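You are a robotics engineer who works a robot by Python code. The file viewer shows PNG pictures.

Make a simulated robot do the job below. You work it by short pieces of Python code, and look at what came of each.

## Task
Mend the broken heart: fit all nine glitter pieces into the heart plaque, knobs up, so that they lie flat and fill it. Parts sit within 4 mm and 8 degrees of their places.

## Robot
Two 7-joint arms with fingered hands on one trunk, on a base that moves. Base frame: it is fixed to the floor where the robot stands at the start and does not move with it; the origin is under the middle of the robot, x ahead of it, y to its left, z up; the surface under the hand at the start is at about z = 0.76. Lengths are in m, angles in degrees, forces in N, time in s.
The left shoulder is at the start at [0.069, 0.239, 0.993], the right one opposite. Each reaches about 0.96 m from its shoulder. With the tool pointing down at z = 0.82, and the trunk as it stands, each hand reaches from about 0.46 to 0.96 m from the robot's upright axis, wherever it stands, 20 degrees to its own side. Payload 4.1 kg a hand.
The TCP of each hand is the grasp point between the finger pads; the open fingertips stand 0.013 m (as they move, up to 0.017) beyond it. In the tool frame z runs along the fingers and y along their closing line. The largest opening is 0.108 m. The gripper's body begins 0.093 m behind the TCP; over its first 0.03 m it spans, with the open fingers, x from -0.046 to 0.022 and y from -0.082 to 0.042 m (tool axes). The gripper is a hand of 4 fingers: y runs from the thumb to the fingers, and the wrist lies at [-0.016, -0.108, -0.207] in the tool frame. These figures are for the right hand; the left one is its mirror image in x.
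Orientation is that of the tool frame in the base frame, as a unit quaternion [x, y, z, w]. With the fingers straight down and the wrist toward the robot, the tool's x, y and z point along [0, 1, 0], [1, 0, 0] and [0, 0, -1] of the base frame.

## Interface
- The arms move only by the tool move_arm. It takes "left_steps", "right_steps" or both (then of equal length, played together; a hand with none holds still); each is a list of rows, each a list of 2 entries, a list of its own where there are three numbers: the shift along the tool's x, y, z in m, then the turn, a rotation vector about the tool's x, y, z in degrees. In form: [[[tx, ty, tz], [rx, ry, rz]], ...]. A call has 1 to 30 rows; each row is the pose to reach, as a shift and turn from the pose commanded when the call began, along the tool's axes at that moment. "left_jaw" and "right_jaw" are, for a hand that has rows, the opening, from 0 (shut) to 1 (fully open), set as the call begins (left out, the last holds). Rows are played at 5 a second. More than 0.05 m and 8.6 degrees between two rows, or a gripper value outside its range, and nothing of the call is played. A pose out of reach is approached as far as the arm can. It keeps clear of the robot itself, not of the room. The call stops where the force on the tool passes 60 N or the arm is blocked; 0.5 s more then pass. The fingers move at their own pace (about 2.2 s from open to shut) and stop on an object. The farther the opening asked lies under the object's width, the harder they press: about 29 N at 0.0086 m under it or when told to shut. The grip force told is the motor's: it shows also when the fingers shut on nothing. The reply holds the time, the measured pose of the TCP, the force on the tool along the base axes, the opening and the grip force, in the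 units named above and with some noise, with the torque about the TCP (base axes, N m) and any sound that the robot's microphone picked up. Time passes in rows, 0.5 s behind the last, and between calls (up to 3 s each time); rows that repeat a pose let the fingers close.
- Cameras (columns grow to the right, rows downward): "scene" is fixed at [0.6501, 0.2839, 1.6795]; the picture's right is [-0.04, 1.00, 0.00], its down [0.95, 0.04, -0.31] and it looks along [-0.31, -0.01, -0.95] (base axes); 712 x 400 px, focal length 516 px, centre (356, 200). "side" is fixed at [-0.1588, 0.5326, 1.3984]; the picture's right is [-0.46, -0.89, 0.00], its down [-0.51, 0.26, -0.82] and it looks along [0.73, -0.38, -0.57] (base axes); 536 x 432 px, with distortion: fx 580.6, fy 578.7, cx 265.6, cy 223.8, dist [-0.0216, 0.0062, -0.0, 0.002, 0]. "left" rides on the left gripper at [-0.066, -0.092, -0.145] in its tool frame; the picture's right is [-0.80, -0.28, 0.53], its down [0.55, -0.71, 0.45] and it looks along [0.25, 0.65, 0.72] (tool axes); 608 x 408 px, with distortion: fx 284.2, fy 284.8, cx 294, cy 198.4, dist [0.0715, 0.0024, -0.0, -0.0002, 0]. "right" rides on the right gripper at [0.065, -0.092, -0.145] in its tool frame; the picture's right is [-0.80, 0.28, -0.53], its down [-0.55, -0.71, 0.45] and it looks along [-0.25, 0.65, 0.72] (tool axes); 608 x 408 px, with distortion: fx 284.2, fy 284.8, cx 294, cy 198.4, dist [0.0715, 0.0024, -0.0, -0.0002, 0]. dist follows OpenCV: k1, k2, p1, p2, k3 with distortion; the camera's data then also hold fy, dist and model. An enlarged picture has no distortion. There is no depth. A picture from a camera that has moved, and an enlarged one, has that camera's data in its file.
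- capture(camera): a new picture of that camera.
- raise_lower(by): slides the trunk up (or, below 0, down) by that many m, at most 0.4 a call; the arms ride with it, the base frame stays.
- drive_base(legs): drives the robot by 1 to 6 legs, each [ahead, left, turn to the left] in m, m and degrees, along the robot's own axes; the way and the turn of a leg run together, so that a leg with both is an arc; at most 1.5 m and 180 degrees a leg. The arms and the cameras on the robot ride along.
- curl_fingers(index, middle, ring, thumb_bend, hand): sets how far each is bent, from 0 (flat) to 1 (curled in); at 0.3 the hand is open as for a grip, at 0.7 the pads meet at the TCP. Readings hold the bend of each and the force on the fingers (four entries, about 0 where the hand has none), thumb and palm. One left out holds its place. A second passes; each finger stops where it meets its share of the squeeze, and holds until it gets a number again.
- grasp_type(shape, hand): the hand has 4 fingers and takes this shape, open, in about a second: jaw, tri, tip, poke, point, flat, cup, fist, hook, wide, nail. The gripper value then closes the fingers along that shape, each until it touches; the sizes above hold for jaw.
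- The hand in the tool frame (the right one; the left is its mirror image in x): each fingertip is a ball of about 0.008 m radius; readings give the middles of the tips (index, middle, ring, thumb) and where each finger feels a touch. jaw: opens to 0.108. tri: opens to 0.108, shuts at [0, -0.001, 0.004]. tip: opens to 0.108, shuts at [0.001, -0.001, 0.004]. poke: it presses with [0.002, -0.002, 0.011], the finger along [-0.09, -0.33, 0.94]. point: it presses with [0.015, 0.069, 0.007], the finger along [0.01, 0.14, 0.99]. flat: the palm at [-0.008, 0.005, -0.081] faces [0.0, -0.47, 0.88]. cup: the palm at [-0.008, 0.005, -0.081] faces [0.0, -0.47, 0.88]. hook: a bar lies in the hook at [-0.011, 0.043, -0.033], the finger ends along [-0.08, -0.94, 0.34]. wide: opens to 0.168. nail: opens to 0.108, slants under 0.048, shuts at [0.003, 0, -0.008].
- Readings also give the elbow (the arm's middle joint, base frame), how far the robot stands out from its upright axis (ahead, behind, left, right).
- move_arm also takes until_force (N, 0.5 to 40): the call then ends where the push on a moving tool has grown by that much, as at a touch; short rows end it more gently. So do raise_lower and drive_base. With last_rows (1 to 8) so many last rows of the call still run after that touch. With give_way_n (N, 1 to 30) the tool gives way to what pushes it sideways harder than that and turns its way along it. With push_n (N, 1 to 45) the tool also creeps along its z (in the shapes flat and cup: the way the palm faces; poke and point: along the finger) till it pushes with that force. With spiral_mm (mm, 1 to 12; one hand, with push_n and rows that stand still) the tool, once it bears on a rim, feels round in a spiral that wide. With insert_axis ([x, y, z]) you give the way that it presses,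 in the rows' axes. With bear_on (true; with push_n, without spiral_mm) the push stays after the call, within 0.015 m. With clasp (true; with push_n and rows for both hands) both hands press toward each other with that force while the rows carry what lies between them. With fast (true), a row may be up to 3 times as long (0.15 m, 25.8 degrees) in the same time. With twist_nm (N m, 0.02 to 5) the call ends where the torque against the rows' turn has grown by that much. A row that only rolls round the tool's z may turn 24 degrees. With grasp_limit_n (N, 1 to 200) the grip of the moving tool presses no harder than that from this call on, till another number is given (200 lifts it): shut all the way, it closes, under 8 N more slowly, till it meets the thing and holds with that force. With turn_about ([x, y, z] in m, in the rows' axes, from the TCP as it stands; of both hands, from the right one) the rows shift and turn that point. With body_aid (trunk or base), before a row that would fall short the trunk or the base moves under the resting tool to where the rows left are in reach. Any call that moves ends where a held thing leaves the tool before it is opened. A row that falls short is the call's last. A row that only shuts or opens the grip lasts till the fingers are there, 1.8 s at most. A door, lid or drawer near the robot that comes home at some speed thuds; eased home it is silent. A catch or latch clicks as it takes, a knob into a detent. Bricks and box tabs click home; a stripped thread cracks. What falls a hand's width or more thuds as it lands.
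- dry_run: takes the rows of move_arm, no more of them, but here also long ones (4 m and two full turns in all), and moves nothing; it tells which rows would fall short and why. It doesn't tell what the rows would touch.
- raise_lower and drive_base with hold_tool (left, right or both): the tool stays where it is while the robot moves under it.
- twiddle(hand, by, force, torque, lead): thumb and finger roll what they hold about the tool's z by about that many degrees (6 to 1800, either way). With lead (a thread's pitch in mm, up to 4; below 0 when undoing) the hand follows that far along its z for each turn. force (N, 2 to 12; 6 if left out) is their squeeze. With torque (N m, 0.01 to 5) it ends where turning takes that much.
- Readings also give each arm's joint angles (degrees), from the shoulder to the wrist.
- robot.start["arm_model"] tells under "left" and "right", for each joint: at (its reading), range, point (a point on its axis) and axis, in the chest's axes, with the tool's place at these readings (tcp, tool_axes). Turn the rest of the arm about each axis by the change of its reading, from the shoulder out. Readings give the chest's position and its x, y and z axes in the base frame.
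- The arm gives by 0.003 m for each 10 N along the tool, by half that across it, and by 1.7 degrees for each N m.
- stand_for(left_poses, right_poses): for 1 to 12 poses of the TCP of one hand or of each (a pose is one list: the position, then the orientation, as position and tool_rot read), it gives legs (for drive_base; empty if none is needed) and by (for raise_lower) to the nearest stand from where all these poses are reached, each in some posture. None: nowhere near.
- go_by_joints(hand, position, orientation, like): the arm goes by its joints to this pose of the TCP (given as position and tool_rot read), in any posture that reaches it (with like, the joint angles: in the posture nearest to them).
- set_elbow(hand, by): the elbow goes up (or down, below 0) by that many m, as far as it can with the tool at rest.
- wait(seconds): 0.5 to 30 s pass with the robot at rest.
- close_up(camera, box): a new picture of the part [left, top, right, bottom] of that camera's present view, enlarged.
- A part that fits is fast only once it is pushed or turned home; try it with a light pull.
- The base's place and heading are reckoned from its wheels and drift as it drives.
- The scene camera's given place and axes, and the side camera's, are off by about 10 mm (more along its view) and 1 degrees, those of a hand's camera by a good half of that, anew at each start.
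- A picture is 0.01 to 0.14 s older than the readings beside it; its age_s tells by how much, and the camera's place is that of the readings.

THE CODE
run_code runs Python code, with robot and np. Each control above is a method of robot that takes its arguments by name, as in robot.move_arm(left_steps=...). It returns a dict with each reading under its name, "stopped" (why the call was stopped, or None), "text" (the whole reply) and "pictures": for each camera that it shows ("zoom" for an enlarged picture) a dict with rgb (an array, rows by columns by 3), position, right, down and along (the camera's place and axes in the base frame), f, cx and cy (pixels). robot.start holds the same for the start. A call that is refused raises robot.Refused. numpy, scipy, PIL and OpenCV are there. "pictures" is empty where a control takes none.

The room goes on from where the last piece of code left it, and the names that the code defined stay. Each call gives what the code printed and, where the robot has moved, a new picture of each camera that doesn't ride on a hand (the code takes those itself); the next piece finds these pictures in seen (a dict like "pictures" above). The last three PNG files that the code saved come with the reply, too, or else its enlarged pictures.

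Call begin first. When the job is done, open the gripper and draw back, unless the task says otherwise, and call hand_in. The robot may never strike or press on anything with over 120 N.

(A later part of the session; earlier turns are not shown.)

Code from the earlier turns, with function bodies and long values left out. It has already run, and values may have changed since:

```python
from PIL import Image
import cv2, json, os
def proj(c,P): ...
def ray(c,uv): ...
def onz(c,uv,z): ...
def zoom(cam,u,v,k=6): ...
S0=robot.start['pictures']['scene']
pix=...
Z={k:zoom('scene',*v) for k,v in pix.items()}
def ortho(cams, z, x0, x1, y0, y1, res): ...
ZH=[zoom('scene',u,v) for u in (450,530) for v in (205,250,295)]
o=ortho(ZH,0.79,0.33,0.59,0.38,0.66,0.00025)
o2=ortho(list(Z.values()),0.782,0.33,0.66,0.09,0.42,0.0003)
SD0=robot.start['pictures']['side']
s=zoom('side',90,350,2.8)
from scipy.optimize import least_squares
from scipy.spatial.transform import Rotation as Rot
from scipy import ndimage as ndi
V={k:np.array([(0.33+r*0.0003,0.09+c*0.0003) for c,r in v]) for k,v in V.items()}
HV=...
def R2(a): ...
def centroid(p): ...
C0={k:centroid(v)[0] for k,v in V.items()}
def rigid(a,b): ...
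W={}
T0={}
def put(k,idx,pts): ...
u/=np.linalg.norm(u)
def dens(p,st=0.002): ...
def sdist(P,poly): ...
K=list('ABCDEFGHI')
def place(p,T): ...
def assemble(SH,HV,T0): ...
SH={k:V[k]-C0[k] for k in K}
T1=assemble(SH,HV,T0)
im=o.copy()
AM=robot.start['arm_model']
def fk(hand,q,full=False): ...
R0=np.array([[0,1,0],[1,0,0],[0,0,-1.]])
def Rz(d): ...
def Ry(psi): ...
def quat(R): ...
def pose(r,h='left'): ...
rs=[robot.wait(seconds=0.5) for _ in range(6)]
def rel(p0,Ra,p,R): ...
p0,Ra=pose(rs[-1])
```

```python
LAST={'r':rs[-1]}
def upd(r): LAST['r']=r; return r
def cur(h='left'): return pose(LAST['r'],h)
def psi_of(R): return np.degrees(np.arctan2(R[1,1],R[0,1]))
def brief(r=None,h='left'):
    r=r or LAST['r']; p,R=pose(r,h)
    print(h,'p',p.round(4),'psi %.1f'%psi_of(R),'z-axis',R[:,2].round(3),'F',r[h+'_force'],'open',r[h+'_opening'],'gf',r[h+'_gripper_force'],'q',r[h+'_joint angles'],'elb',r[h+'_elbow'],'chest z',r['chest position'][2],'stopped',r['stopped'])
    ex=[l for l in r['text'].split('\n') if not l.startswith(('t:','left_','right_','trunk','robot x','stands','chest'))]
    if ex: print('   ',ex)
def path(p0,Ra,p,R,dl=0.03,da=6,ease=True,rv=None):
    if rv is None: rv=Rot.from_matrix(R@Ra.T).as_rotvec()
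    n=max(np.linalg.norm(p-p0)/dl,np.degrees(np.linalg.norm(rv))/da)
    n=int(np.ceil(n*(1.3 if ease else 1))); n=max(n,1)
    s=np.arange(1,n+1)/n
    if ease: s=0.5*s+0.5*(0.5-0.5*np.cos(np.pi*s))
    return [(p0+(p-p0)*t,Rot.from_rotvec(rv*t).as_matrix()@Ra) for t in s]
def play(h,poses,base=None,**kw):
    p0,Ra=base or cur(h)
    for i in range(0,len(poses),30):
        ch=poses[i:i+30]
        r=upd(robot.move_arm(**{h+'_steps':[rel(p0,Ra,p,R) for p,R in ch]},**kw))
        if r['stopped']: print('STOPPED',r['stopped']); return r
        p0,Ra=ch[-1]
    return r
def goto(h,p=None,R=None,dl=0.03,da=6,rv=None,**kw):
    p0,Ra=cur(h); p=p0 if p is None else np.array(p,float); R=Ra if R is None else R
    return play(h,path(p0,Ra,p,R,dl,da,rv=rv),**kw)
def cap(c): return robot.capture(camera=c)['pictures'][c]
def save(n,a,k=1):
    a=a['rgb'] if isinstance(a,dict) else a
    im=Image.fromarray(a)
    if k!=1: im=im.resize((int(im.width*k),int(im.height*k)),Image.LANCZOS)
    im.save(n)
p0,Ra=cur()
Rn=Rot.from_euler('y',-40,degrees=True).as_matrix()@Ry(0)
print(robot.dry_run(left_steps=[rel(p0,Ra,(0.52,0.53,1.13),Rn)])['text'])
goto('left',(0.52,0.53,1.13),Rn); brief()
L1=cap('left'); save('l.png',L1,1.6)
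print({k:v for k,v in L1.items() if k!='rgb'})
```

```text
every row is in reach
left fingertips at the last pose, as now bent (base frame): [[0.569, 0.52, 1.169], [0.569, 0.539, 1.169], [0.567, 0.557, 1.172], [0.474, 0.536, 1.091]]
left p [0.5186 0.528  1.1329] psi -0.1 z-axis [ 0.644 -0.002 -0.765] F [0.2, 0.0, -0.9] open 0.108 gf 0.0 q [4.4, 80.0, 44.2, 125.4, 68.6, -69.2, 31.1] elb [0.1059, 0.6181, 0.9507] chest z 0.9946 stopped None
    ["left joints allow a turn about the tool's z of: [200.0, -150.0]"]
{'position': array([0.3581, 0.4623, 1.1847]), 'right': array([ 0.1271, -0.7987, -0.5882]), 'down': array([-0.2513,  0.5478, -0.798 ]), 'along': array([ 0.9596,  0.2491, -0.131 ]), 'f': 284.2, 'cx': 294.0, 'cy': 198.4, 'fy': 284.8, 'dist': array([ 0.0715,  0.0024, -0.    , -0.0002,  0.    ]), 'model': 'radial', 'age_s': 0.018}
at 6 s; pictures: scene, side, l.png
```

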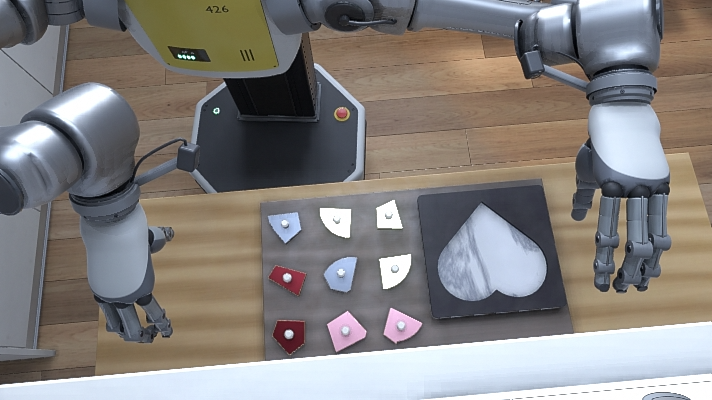

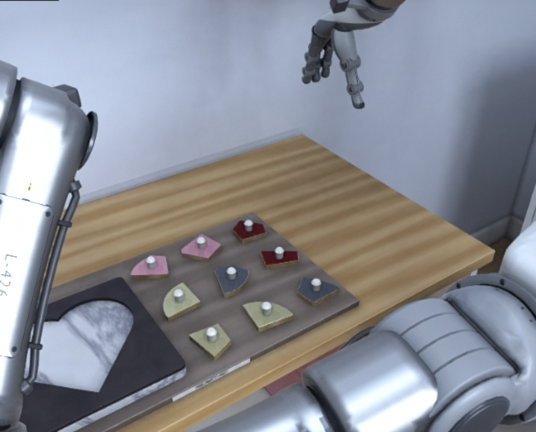

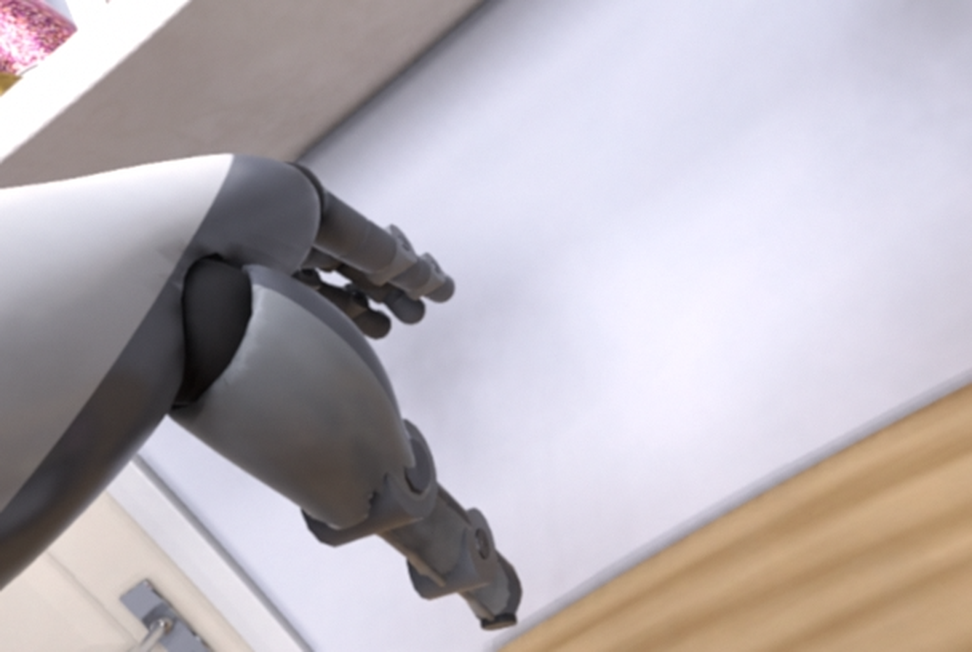

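```python
for uv in [(510,648),(750,503),(970,385)]: print('table rear',onz(L1,np.array(uv)/1.6,0.76))
for uv in [(300,133),(40,215)]: print('table rear side',onz(SD0,uv,0.76))
for uv in [(0,163),(190,0),(300,160),(490,0)]:
    d=ray(L1,np.array(uv)/1.6); print(uv,[ (L1['position']+d*(x-L1['position'][0])/d[0]).round(3) for x in (0.63,0.82,0.86)])
for uv in [(0,385),(356,355),(711,322)]: print([onz(S0,uv,z).round(3) for z in (1.3,1.4)])
for uv in [(0,200),(100,200),(690,153),(100,375)]: print('table',onz(S0,uv,0.76))
```

```text
table rear [0.81448396 0.78715833 0.76      ]
table rear [0.85924676 0.45718593 0.76      ]
table rear [0.89105089 0.21478179 0.76      ]
table rear side [ 0.96390567 -0.14355192  0.76      ]
table rear side [0.88441875 0.49459588 0.76      ]
(0, 163) [array([0.63 , 0.713, 1.388]), array([0.82 , 0.888, 1.53 ]), array([0.86 , 0.925, 1.56 ])]
(190, 0) [array([0.63 , 0.554, 1.376]), array([0.82 , 0.618, 1.509]), array([0.86 , 0.631, 1.537])]
(300, 160) [array([0.63 , 0.56 , 1.282]), array([0.82 , 0.628, 1.35 ]), array([0.86 , 0.642, 1.364])]
(490, 0) [array([0.63 , 0.425, 1.276]), array([0.82, 0.4 , 1.34]), array([0.86 , 0.394, 1.354])]
[array([0.672, 0.038, 1.3  ]), array([0.666, 0.103, 1.4  ])]
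[array([0.642, 0.284, 1.3  ]), array([0.644, 0.284, 1.4  ])]
[array([0.609, 0.537, 1.3  ]), array([0.62, 0.47, 1.4 ])]
table [ 0.38060942 -0.39400416  0.76      ]
table [ 0.37295489 -0.20700158  0.76      ]
table [0.2318644  0.91133674 0.76      ]
table [ 0.68097781 -0.14708662  0.76      ]
at 6 s; pictures: none, as the robot has not moved
```

```python
goto('right',(0.52,-0.17,1.02)); brief(h='right')
goto('left',(0.50,0.50,0.95),Ry(0)); brief()
ims=[]
for sh in ['tip','tri','nail']:
    r=upd(robot.grasp_type(shape=sh,hand='left')); print(sh,r['left_fingertips'],r['left_opening'])
    for j in (0.3,0.14):
        r=upd(robot.move_arm(left_steps=[[[0,0,0],[0,0,0]]]*3,left_jaw=j)); r=upd(robot.wait(seconds=0.6)); print(j,r['left_fingertips'],r['left_opening'],r['left_bend'])
    ims.append(np.hstack([cap('left')['rgb'],cv2.resize(zoom('scene',505,275,3.5)['rgb'],(726,408))]))
save('l.png',np.vstack(ims))
```

```text
right p [ 0.5182 -0.1716  1.0188] psi -0.0 z-axis [-0.001 -0.001 -1.   ] F [-0.8, -0.3, 1.1] open 0.1077 gf 0.0 q [98.3, 72.4, -57.5, 115.1, -94.3, 92.2, -114.8] elb [0.3284, -0.5036, 1.1568] chest z 0.9931 stopped None
    ["right joints allow a turn about the tool's z of: [320.0, -50.0]"]
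left p [0.5011 0.5001 0.9484] psi 0.2 z-axis [ 0.001  0.001 -1.   ] F [-0.2, -1.0, -0.9] open 0.108 gf 0.0 q [-1.6, 91.0, 26.2, 124.4, 83.6, -79.2, 35.1] elb [0.0921, 0.6215, 1.017] chest z 0.9962 stopped None
    ["left joints allow a turn about the tool's z of: [120.0, -150.0]"]
tip [[-0.0001, 0.061, 0.0038], [0.0099, -0.0043, -0.0456], [0.0265, -0.0076, -0.0563], [0.0065, -0.0612, 0.0026]] 0.1005
0.3 [[-0.0009, 0.0238, 0.0037], [0.0083, -0.0041, -0.0513], [0.0271, -0.0083, -0.0595], [0.0018, -0.024, 0.0033]] 0.0316 [0.57, 0.93, 0.95, 0.58]
0.14 [[-0.0014, 0.0142, 0.0037], [0.0107, -0.0042, -0.0505], [0.0271, -0.0083, -0.0595], [-0.0003, -0.0165, 0.0029]] 0.0175 [0.65, 0.93, 0.95, 0.63]
tri [[-0.0094, 0.0607, 0.0038], [0.01, 0.0558, 0.0036], [0.0271, -0.0083, -0.0595], [0.0068, -0.0605, 0.002]] 0.1001
0.3 [[-0.0097, 0.0235, 0.005], [0.0104, 0.0244, 0.0043], [0.0271, -0.0083, -0.0595], [0.0025, -0.0255, 0.003]] 0.0329 [0.58, 0.58, 0.95, 0.57]
0.14 [[-0.01, 0.014, 0.0051], [0.0093, 0.0152, 0.0036], [0.0266, -0.0072, -0.0599], [0.0004, -0.0163, 0.0032]] 0.0134 [0.65, 0.65, 0.95, 0.65]
nail [[-0.0007, 0.0594, 0.0035], [0.0101, -0.0038, -0.0493], [0.0266, -0.0072, -0.0599], [0.0075, -0.0602, 0.0021]] 0.1033
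0.3 [[-0.0008, 0.0236, -0.0062], [0.0085, -0.0034, -0.0508], [0.027, -0.0079, -0.06], [-0.0002, -0.0233, -0.0084]] 0.0313 [0.65, 0.93, 0.95, 0.28]
0.14 [[-0.0014, 0.0154, -0.0063], [0.0098, -0.0042, -0.0507], [0.027, -0.0079, -0.06], [-0.0008, -0.016, -0.0089]] 0.0137 [0.71, 0.93, 0.95, 0.29]
at 29 s; pictures: scene, side, l.png
```

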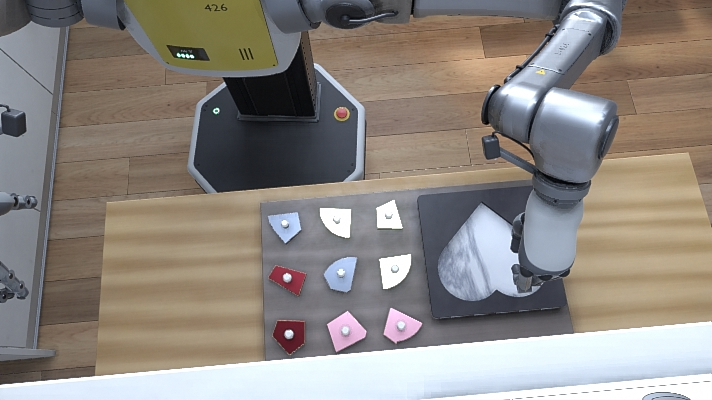

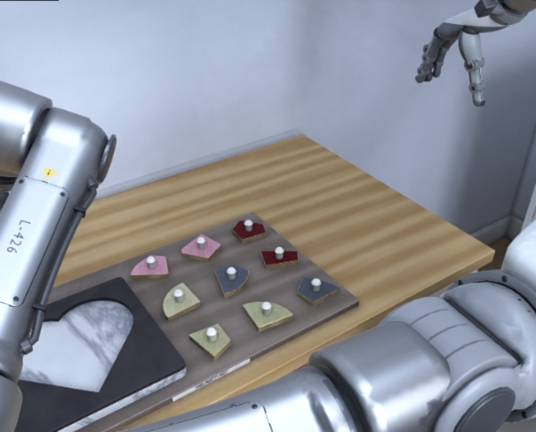

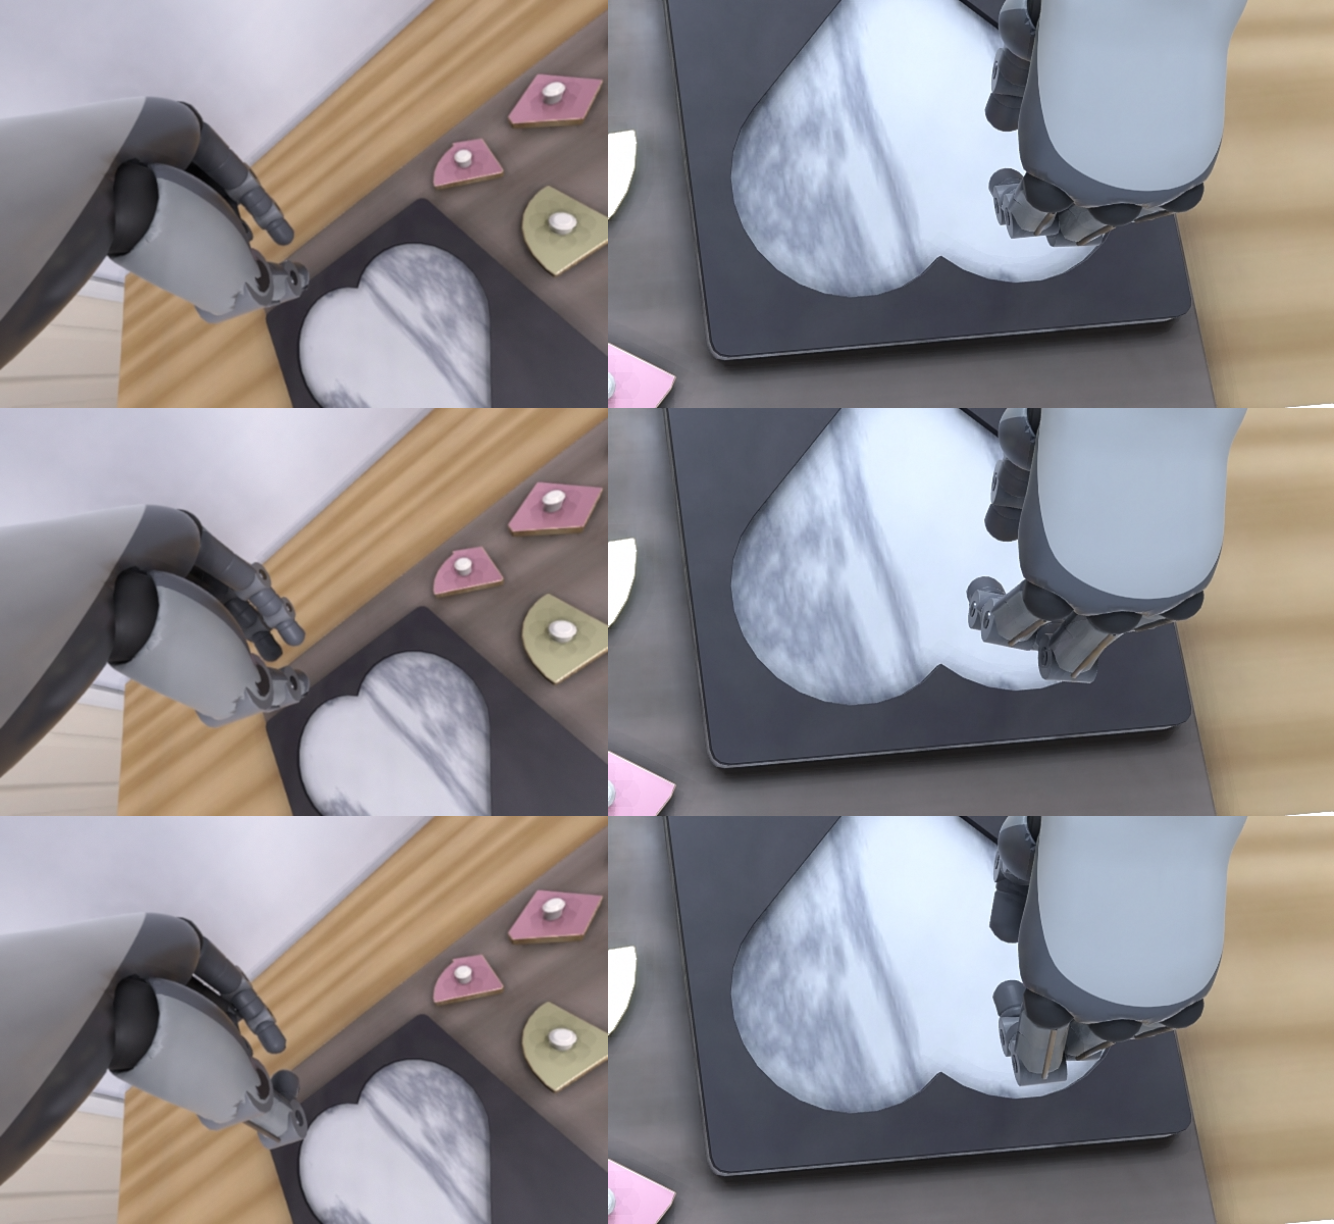

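```python
upd(robot.grasp_type(shape='tri',hand='left'))
upd(robot.move_arm(left_steps=[[[0,0,0],[0,0,0]]]*3,left_jaw=0.3))
ZT=0.782; ZR=0.79
def zoom_on(cam,c0,P,margin=1.35,kmax=6):
    uv=proj(c0,P); H,W=c0['rgb'].shape[:2]
    if ((np.asarray(P)-c0['position'])@c0['along']).min()<0.03: return None
    lo,hi=uv.min(0),uv.max(0); m=(lo+hi)/2
    if m[0]<5 or m[0]>W-5 or m[1]<5 or m[1]>H-5: return None
    k=min(W/((hi[0]-lo[0])*margin+12),H/((hi[1]-lo[1])*margin+12),kmax)
    if k<1.05: k=1.05
    return zoom(cam,m[0],m[1],k)
def P3(p,z): return np.c_[p,np.full(len(p),z)]
VIEWS=[]
def view(extra=True):
    r=upd(robot.wait(seconds=0.5)); c=cap('left'); v={'pose':pose(r),'full':c,'z':{},'r':r}
    for k in K:
        z=zoom_on('left',c,P3(V[k],ZT),1.6)
        if z is not None: v['z'][k]=z
    z=zoom_on('left',c,P3(HV,ZR),1.1)
    if z is not None: v['z']['heart']=z
    VIEWS.append(v); return v
def tile(ims,n=3,sz=None):
    ims=[i['rgb'] if isinstance(i,dict) else i for i in ims]
    sz=sz or ims[0].shape[1::-1]; ims=[cv2.resize(i,sz,interpolation=cv2.INTER_AREA) for i in ims]
    while len(ims)%n: ims.append(np.zeros_like(ims[0]))
    return np.vstack([np.hstack(ims[i:i+n]) for i in range(0,len(ims),n)])
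for p,psi in [((0.50,0.52,0.87),0),((0.50,0.50,0.88),50),((0.44,0.58,0.88),100),((0.50,0.52,0.88),20),((0.52,0.36,0.88),0),((0.52,0.25,0.88),-30)]:
    goto('left',p,Ry(psi)); brief(); view()
save('l.png',tile([v['full'] for v in VIEWS]))
save('z.png',tile(list(VIEWS[4]['z'].values())))
```

```text
left p [0.5013 0.5201 0.8702] psi -0.0 z-axis [-0.003 -0.003 -1.   ] F [0.3, 0.6, 0.4] open 0.034 gf 0.2 q [-7.2, 83.5, 22.6, 125.5, 74.6, -74.7, 32.1] elb [0.0757, 0.6231, 0.9633] chest z 0.9962 stopped None
    ["left joints allow a turn about the tool's z of: [200.0, -130.0]"]
left p [0.4981 0.5013 0.8798] psi 49.7 z-axis [-0.001 -0.004 -1.   ] F [0.5, -0.4, -0.4] open 0.034 gf 0.1 q [17.3, 96.3, -9.8, 134.2, 62.9, -94.6, 96.0] elb [0.1285, 0.6179, 1.044] chest z 0.9941 stopped None
    ["left joints allow a turn about the tool's z of: [260.0, -80.0]"]
left p [0.4386 0.5774 0.8794] psi 100.2 z-axis [ 0.003  0.006 -1.   ] F [0.4, -0.4, 0.1] open 0.034 gf 0.1 q [27.8, 102.6, -24.0, 127.7, 77.1, -112.4, 136.1] elb [0.1271, 0.6116, 1.0847] chest z 0.9942 stopped None
    ["left joints allow a turn about the tool's z of: [90.0, 0.0]"]
left p [0.5002 0.5223 0.8807] psi 20.4 z-axis [-0.005  0.003 -1.   ] F [0.7, -0.6, 0.5] open 0.034 gf 0.0 q [23.8, 122.2, -35.6, 130.9, 69.9, -44.4, 71.2] elb [0.0708, 0.5716, 1.1853] chest z 0.9942 stopped None
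    ["left joints allow a turn about the tool's z of: [220.0, -110.0]"]
left p [0.5181 0.3585 0.8812] psi -0.2 z-axis [ 0.001 -0.001 -1.   ] F [0.7, 0.3, 1.1] open 0.034 gf 0.0 q [35.3, 94.7, -25.3, 140.5, 68.2, -71.3, 63.6] elb [0.1584, 0.6118, 1.0482] chest z 0.9942 stopped None
    ["left joints allow a turn about the tool's z of: [230.0, -100.0]"]
left p [0.5211 0.2506 0.8809] psi -30.1 z-axis [-0.001 -0.005 -1.   ] F [-0.1, 0.1, 0.5] open 0.034 gf 0.0 q [47.0, 80.5, -29.9, 140.5, 75.9, -72.0, 42.1] elb [0.2411, 0.5891, 0.9961] chest z 0.9949 stopped None
    ["left joints allow a turn about the tool's z of: [220.0, -20.0]"]
at 50 s; pictures: scene, side, l.png, z.png
```

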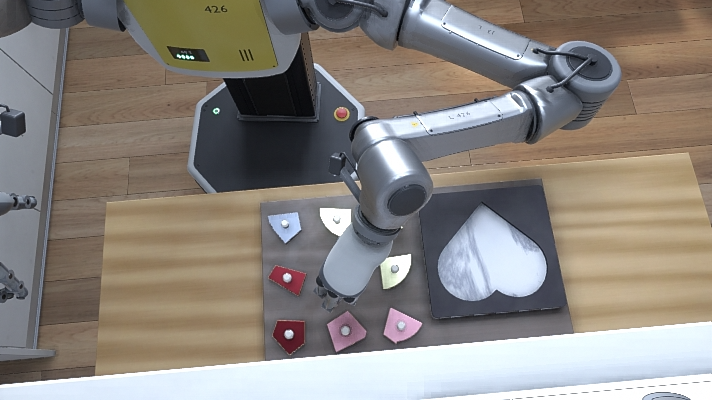

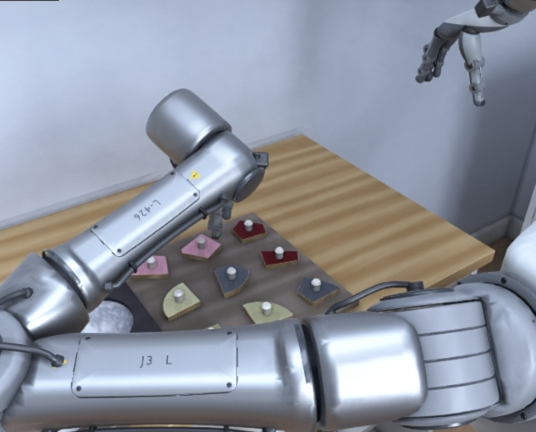

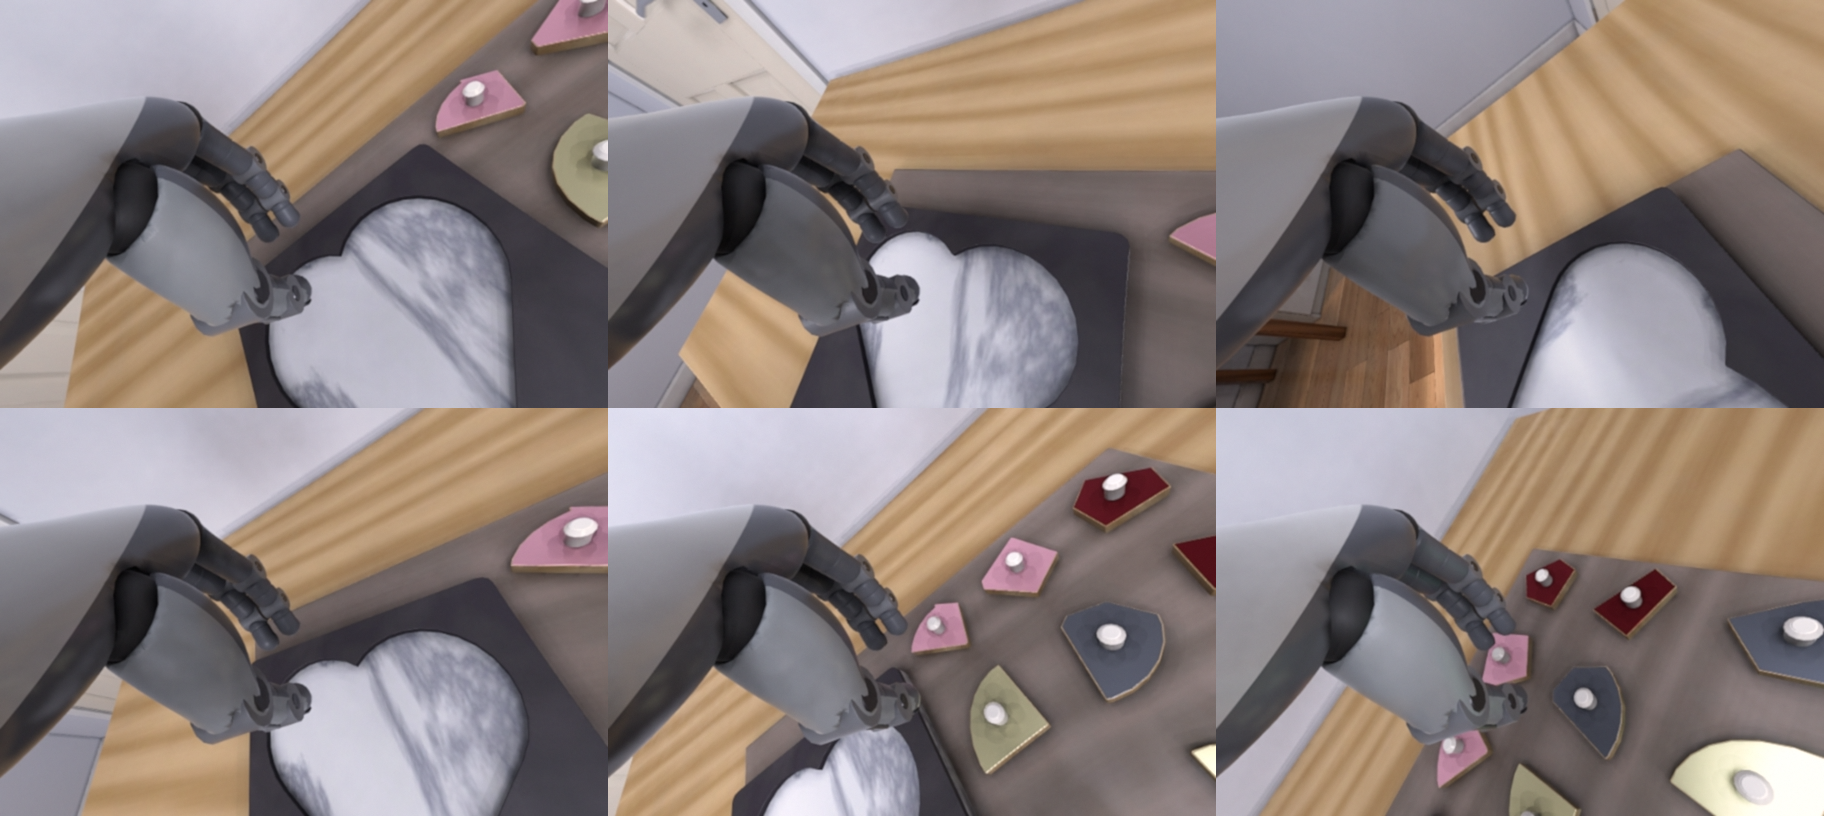

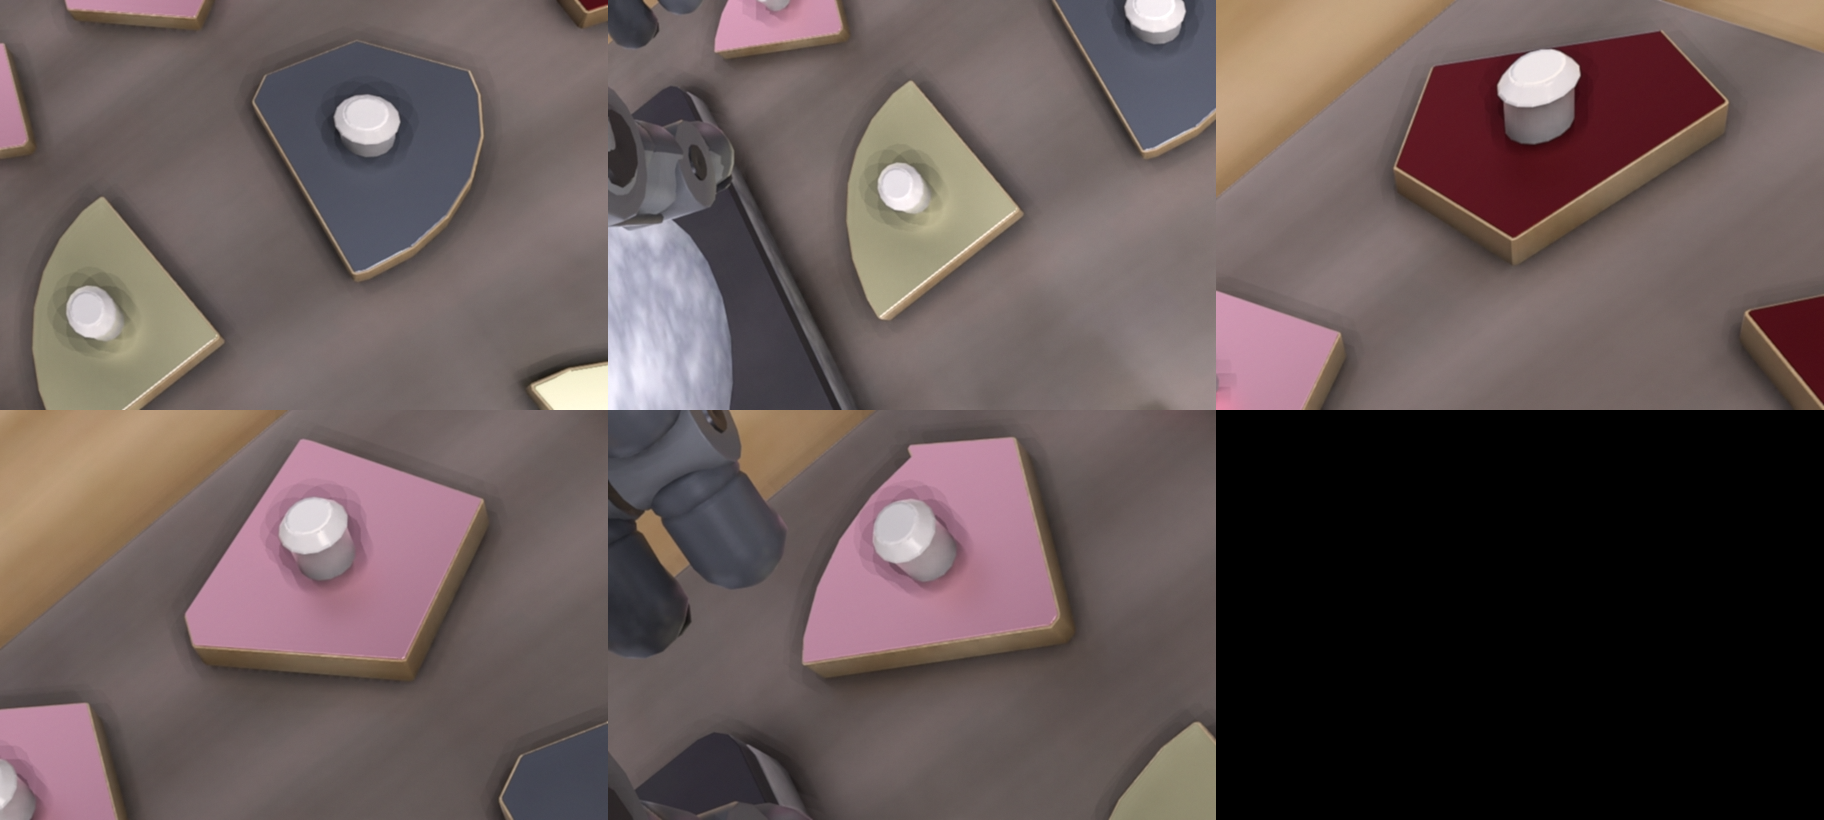

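```python
def dry(h,seq):
    p0,Ra=cur(h); rows=[]; pp,RR=p0,Ra
    for p,R in seq:
        p=np.array(p,float)
        rows+=[rel(p0,Ra,*x) for x in path(pp,RR,p,R,0.12,25,ease=False)]; pp,RR=p,R
    t=robot.dry_run(**{h+'_steps':rows})['text'].split('\n')[0]; return t
seq=[((0.50,0.22,0.88),-65),((0.45,0.17,0.88),-100),((0.45,0.27,0.88),-120),((0.43,0.36,0.89),-100),((0.42,0.46,0.88),-140),((0.45,0.46,0.89),-90),((0.47,0.48,0.89),-45)]
t=dry('left',[(p,Ry(a)) for p,a in seq]); print(t)
if 'every row' in t:
    for p,psi in seq:
        goto('left',p,Ry(psi)); brief(); view()
    save('l.png',tile([v['full'] for v in VIEWS[6:]]))
```

```text
every row is in reach
left p [0.4986 0.2203 0.8799] psi -65.2 z-axis [ 0.003  0.003 -1.   ] F [0.2, -0.8, 1.0] open 0.034 gf 0.0 q [49.0, 77.5, -26.8, 135.1, 99.4, -69.0, 3.0] elb [0.2554, 0.5807, 0.9924] chest z 0.9948 stopped None
    ["left joints allow a turn about the tool's z of: [190.0, -30.0]"]
left p [0.4502 0.1701 0.8816] psi -100.3 z-axis [ 0. -0. -1.] F [-0.2, -0.3, 0.1] open 0.034 gf 0.1 q [54.8, 67.5, -26.5, 132.5, 117.2, -79.4, -23.5] elb [0.311, 0.5476, 0.9707] chest z 0.9948 stopped None
    ["left joints allow a turn about the tool's z of: [170.0, -30.0]"]
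left p [0.4499 0.2705 0.878 ] psi -119.7 z-axis [ 0.001 -0.004 -1.   ] F [0.5, -0.2, -0.1] open 0.034 gf 0.0 q [48.6, 73.6, -20.5, 122.0, 131.0, -94.5, -54.1] elb [0.2716, 0.5704, 0.9775] chest z 0.9944 stopped None
    ["left joints allow a turn about the tool's z of: [140.0, -70.0]"]
left p [0.4304 0.3603 0.8901] psi -100.3 z-axis [ 0. -0. -1.] F [-0.1, -0.5, 0.0] open 0.034 gf 0.1 q [30.6, 92.5, -8.8, 120.8, 135.9, -84.7, -56.6] elb [0.1622, 0.6117, 1.037] chest z 0.9956 stopped None
    ["left joints allow a turn about the tool's z of: [140.0, -70.0]"]
left p [0.4202 0.4577 0.8802] psi -139.8 z-axis [-0.002  0.001 -1.   ] F [-0.5, 0.4, 1.4] open 0.034 gf 0.0 q [39.6, 90.0, -20.5, 107.2, 137.1, -113.9, -96.6] elb [0.1838, 0.6082, 1.037] chest z 0.9976 stopped None
    ["left joints allow a turn about the tool's z of: [80.0, -120.0]"]
left p [0.452  0.4607 0.8886] psi -90.2 z-axis [-0.004  0.    -1.   ] F [0.1, 0.1, 0.0] open 0.034 gf 0.1 q [34.2, 103.9, -24.6, 107.1, 141.2, -81.4, -70.9] elb [0.1265, 0.6016, 1.1029] chest z 0.9975 stopped None
    ["left joints allow a turn about the tool's z of: [130.0, -70.0]"]
left p [0.4679 0.48   0.8915] psi -44.8 z-axis [ 0.002 -0.004 -1.   ] F [0.2, 0.1, -0.4] open 0.034 gf 0.0 q [26.2, 121.2, -29.8, 116.9, 140.5, -45.0, -40.7] elb [0.0693, 0.5736, 1.1918] chest z 0.9975 stopped None
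    ["left joints allow a turn about the tool's z of: [170.0, -30.0]"]
at 68 s; pictures: scene, side, l.png
```

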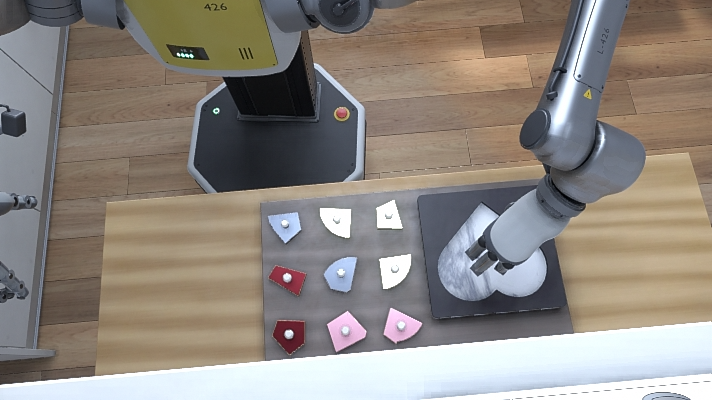

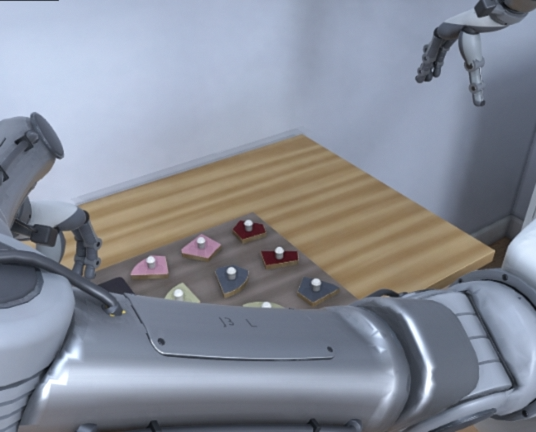

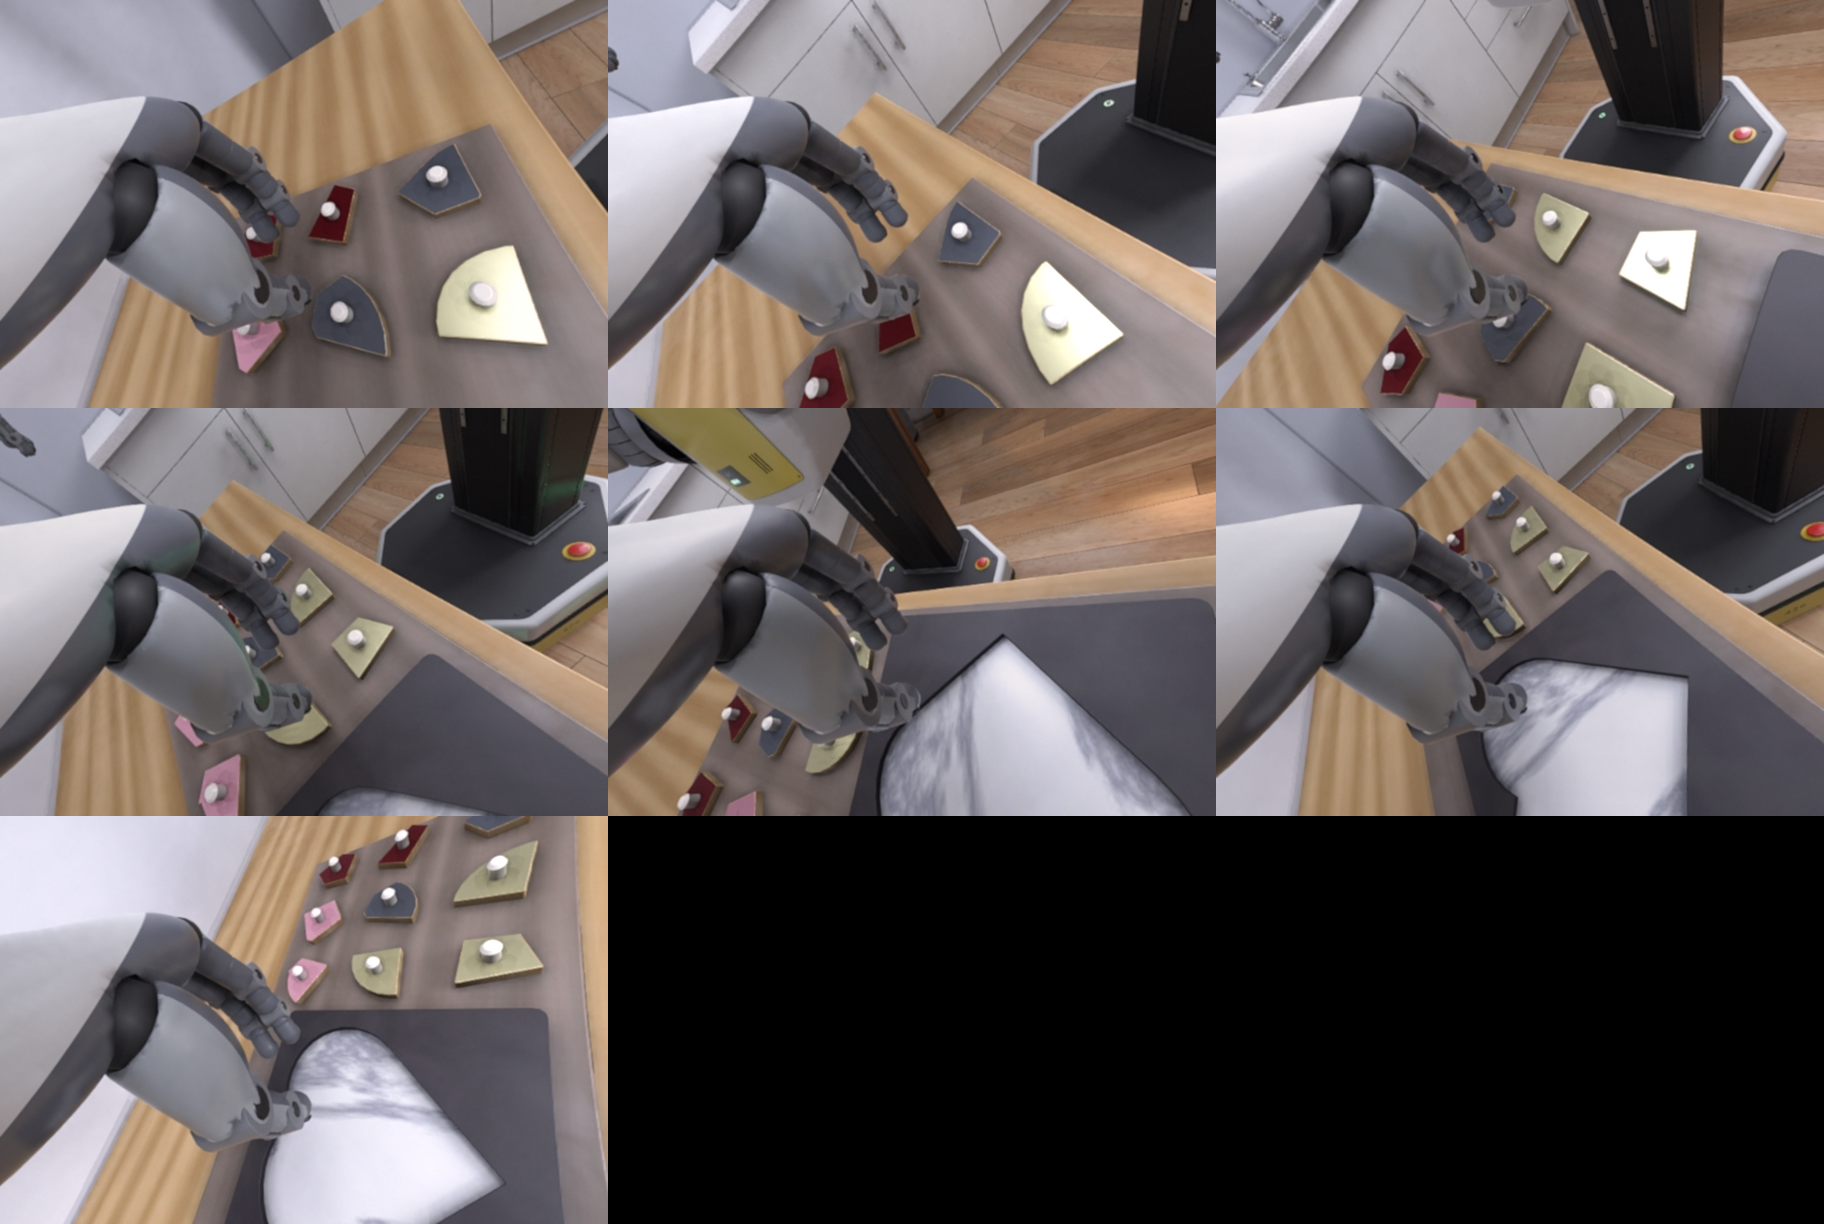

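```python
OBS={0:{'I':(474,92)},3:{'I':(580,119)},4:{'I':(326,215),'H':(406,150),'G':(507,75),'E':(503,227),'F':(385,305)},
5:{'G':(325,167),'D':(415,186),'H':(282,245),'E':(367,290),'A':(587,220),'B':(536,379),'I':(234,337)},
6:{'D':(328,209),'A':(436,173),'E':(339,312),'B':(482,294)},7:{'A':(352,230),'B':(447,317),'G':(207,386)},
8:{'B':(333,217),'C':(441,257),'F':(383,396),'G':(173,360)},9:{'A':(265,149),'B':(303,181),'C':(355,229),'I':(211,384)},
10:{'D':(120,306),'E':(159,314),'G':(75,393)},11:{'A':(280,87),'B':(305,114),'C':(339,150)},
12:{'G':(333,46),'D':(402,20),'H':(316,97),'E':(388,78),'B':(498,47),'I':(297,155),'F':(372,147),'C':(491,131)}}
sc={'A':(184,263),'B':(496,223),'C':(809,180),'D':(226,590),'E':(537,548),'F':(852,509),'G':(262,908),'H':(578,875),'I':(892,835)}
sc={k:proj(S0,np.array([0.33+r*0.0003,0.09+c*0.0003,0.782])) for k,(c,r) in sc.items()}
sd={'G':(596,153),'H':(388,230),'I':(166,314),'D':(731,273),'E':(521,362),'F':(288,459),'A':(893,412),'B':(674,515),'C':(432,629)}
SZ=zoom('side',235,285,2.2)
def corr(c,x):
    Rc=np.stack([c['right'],c['down'],c['along']],1); U,_,Vt=np.linalg.svd(Rc); Rc=U@Vt
    d=dict(c); d['position']=np.array(c['position'])+Rc@x[:3]; Rn=Rc@Rot.from_rotvec(x[3:6]).as_matrix()
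    d['right'],d['down'],d['along']=Rn.T; return d
def res(x,pr=False):
    xl,xs,xd=x[:6],x[6:12],x[12:18]; z=x[18]; P={k:np.r_[x[19+2*i:21+2*i],z] for i,k in enumerate(K)}; r=[]
    for i,o_ in OBS.items():
        c=corr(VIEWS[i]['full'],xl)
        for k,uv in o_.items(): r.append(proj(c,P[k])-uv)
    c=corr(S0,xs); r+=[(proj(c,P[k])-sc[k])*4 for k in K]
    c=corr(SZ,xd); r+=[(proj(c,P[k])-np.array(sd[k])/2) for k in K]
    if pr: print(np.round(r,1).tolist())
    w=np.array([.01]*3+[.017]*3)
    return np.r_[np.concatenate(r),xl/w/0.6,xs/w,xd/w]
x0=np.r_[np.zeros(18),0.8,np.concatenate([C0[k] for k in K])]
s=least_squares(res,x0,x_scale=0.001,loss='soft_l1'); res(s.x,True)
X=s.x; CAL={'left':X[:6],'scene':X[6:12],'side':X[12:18]}
for k,v in CAL.items(): print(k,(v[:3]*1000).round(1),np.degrees(v[3:]).round(2))
KN={k:X[19+2*i:21+2*i] for i,k in enumerate(K)}; print(X[18],{k:v.round(4) for k,v in KN.items()})
```

```text
[[1.8, -4.1], [-0.1, -0.4], [-0.7, -0.2], [0.2, 0.5], [-0.4, -0.9], [0.4, -0.4], [1.7, -0.3], [0.4, 0.2], [-0.9, 0.9], [-0.3, 0.6], [0.2, 0.5], [-0.1, 1.5], [0.4, 1.6], [-1.1, 0.1], [-0.9, -1.2], [0.1, -0.3], [-0.8, -1.2], [0.0, -1.3], [-0.6, -0.8], [-0.8, -1.8], [-2.3, -0.1], [1.2, 1.7], [0.0, -0.1], [2.0, 2.8], [1.2, 0.6], [0.9, -0.0], [-1.5, 0.1], [-0.0, -0.6], [0.7, -0.6], [-1.3, -1.6], [0.4, 0.1], [1.2, -0.5], [-0.3, 0.1], [-0.6, -0.2], [0.1, 0.1], [0.3, -0.3], [-0.7, 0.4], [-0.1, -0.1], [0.3, 0.4], [-1.3, 2.0], [0.3, 0.2], [0.6, -0.1], [-0.1, 1.9], [-0.3, 0.2], [0.2, -0.1], [-0.1, 0.2], [-0.2, -0.6], [0.5, 0.0], [-0.5, 0.1], [-0.1, 0.0], [-0.1, 0.1], [0.5, 0.0], [-0.2, 0.0], [-0.2, -0.1], [0.3, 0.0], [-0.0, 0.1], [-0.1, 0.1], [0.2, 0.1], [-0.0, 0.2], [0.3, -0.5], [-0.2, 0.0]]
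left [-0.5 -0.4 -0.5] [-0.12  0.13 -0.08]
scene [ -0.5  -2.  -12.6] [-0.29 -0.67  0.51]
side [ 5.4  2.1 12. ] [-0.02  0.34 -0.02]
0.8031057915129947 {'A': array([0.4174, 0.1348]), 'B': array([0.4062, 0.228 ]), 'C': array([0.3944, 0.3208]), 'D': array([0.5143, 0.1468]), 'E': array([0.5027, 0.2397]), 'F': array([0.4919, 0.3329]), 'G': array([0.6092, 0.1571]), 'H': array([0.5999, 0.2512]), 'I': array([0.5886, 0.3447])}
at 68 s; pictures: 175_zoom.png
```

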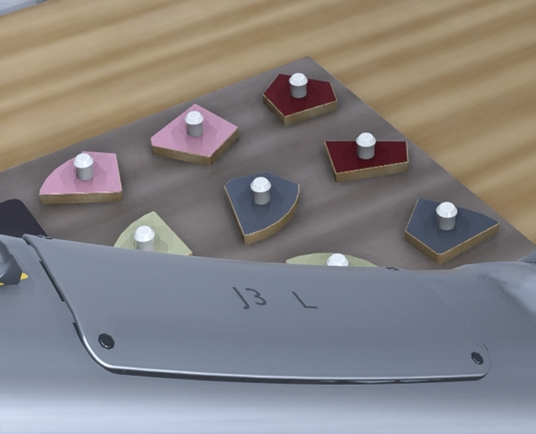

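```python
HANDPOLY=np.array([(0,108),(145,90),(190,96),(215,118),(262,143),(292,180),(304,215),(298,232),(280,246),(262,248),(275,270),(305,270),(317,295),(308,315),(270,330),(235,334),(205,342),(188,328),(190,312),(108,270),(0,378)],float)
FULL0=VIEWS[0]['full']
def hand_hidden(c,P,poly=None):
    # c: corrected left camera (any zoom); test in the full picture
    d=dict(c); d.update({k:FULL0[k] for k in ('f','fy','cx','cy','dist')})
    return sdist(proj(d,P),HANDPOLY if poly is None else poly)<0
def samples(poly,st=0.002,end=0.0015):
    # edge index, fraction
    o=[]
    for i,(a,b) in enumerate(zip(poly,np.roll(poly,-1,0))):
        L=np.linalg.norm(b-a)
        if L<2*end: 
            if L>0.0022: o.append((i,0.5))
            continue
        n=max(1,int((L-2*end)/st))
        o+=[(i,(end+(L-2*end)*(j+.5)/n)/L) for j in range(n)]
    o=np.array(o); return o[:,0].astype(int),o[:,1]
def geom(poly,ei,fr):
    a=poly[ei]; b=poly[(ei+1)%len(poly)]; t=(b-a)/np.linalg.norm(b-a,axis=1)[:,None]
    q=np.roll(poly,-1,0); sg=np.sign((poly[:,0]*q[:,1]-q[:,0]*poly[:,1]).sum())
    return a+(b-a)*fr[:,None],t,np.c_[t[:,1],-t[:,0]]*sg
def profiles(c,P,T,N,rng,step=0.00005):
    s=np.arange(-rng,rng+1e-9,step); out=0; H,W=c['rgb'].shape[:2]; ok=np.ones(len(P),bool)
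    img=c['rgb'].astype(np.float32)
    for dt in (-0.0008,-0.0004,0,0.0004,0.0008):
        uv=proj(c,P[:,None]+s[None,:,None]*N[:,None]+dt*T[:,None]).astype(np.float32)
        ok&=((uv[...,0]>1)&(uv[...,0]<W-2)&(uv[...,1]>1)&(uv[...,1]<H-2)).all(1)
        out=out+cv2.remap(img,uv[...,0]+PIXOFF,uv[...,1]+PIXOFF,cv2.INTER_LINEAR)/5
    return s,out,ok
PIXOFF=-0.5
def find_edges(c,P,T,N,rng,mode='first',thr=14):
    s,pr,ok=profiles(c,P,T,N,rng)
    g=ndi.gaussian_filter1d(pr,2.0,axis=1,order=1,mode='nearest')
    if mode=='dark': m=np.clip(-g.sum(-1),0,None)/1.7
    else: m=np.linalg.norm(g,axis=-1)
    off=np.zeros(len(P))
    for i in range(len(P)):
        if not ok[i]: continue
        mi=m[i]; mx=mi.max()
        pk=np.where((mi[1:-1]>=mi[:-2])&(mi[1:-1]>mi[2:])&(mi[1:-1]>(0.4 if mode=='first' else 0.999)*mx)&(mi[1:-1]*12>thr))[0]+1
        if len(pk)==0: ok[i]=False; continue
        j=pk[0]; den=mi[j-1]-2*mi[j]+mi[j+1]
        off[i]=s[j]+(0.5*(mi[j-1]-mi[j+1])/den if den<0 else 0)*0.00005
    return proj(c,P+off[:,None]*N),ok,off
def z3(a): return np.c_[a,np.zeros(len(a))]
def knob_hidden(c,P,kb,up=np.array([0,0,1.]),h=0.023,r=0.0095):
    d=c['position']-P; hid=np.zeros(len(P),bool)
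    for hh in np.linspace(0.0,h,9):
        t=((kb+up*hh-P)@up)/(d@up); Q=P+t[:,None]*d
        hid|=(np.linalg.norm(Q-(kb+up*hh),axis=1)<r)&(t>=0)
    return hid
cS=corr(S0,CAL['scene'])
def reproj(p,zold,znew): return onz(cS,proj(S0,P3(p,zold)),znew)[:,:2]
ZT=0.782
G={'zt':0.783,'zr':0.789,'zf':0.783,'poly':{k:reproj(V[k],0.782,0.783) for k in K}}
G['poly']['heart']=reproj(HV,0.79,0.789)
IM=[('scene',-1,k,Z[k]) for k in K]+[('scene',-1,'heart',z) for z in ZH]
for i,v in enumerate(VIEWS): IM+=[('left',i,k,z) for k,z in v['z'].items()]
DV={i:np.zeros(6) for i in range(-1,len(VIEWS))}
def measure(rng):
    M=[]
    for cam,vi,k,raw in IM:
        c=corr(corr(raw,CAL[cam]),DV[vi]); poly=G['poly'][k]; ei,fr=samples(poly,0.003); p,t,n=geom(poly,ei,fr)
        if k=='heart':
            fl=((c['position'][:2]-p)*n).sum(1)<0
            P=np.c_[p,np.where(fl,G['zf'],G['zr'])]; uv,ok,off=find_edges(c,P,z3(t),z3(n),rng,'dark',40)
        else:
            fl=np.zeros(len(p),bool); P=P3(p,G['zt']); uv,ok,off=find_edges(c,P,z3(t),z3(n),rng)
            for j in K: ok&=~knob_hidden(c,P,np.r_[KN[j],G['zt']])
        if cam=='left': ok&=~hand_hidden(c,P)
        elif k=='heart': pass
        if ok.sum()>5: M.append(dict(cam=cam,vi=vi,k=k,raw=raw,uv=uv[ok],ei=ei[ok],fr=fr[ok],fl=fl[ok],off=off[ok]))
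    return M
def overlay(c,polys,col=(0,255,0)):
    im=np.ascontiguousarray(c['rgb'].copy())
    for P in polys:
        q=proj(c,P)+PIXOFF; cv2.polylines(im,[(q*16).astype(np.int32)],True,col,1,cv2.LINE_AA,4)
    return im
ims=[]
for j in [0,4,10,16,20,25,30,35,40]:
    cam,vi,k,raw=IM[j]; c=corr(raw,CAL[cam]); ims.append(overlay(c,[P3(G['poly'][k],G['zr'] if k=='heart' else G['zt'])]))
save('o.png',tile(ims,3,(608,408))); print(len(IM))
```

```text
81
at 68 s; pictures: o.png
```

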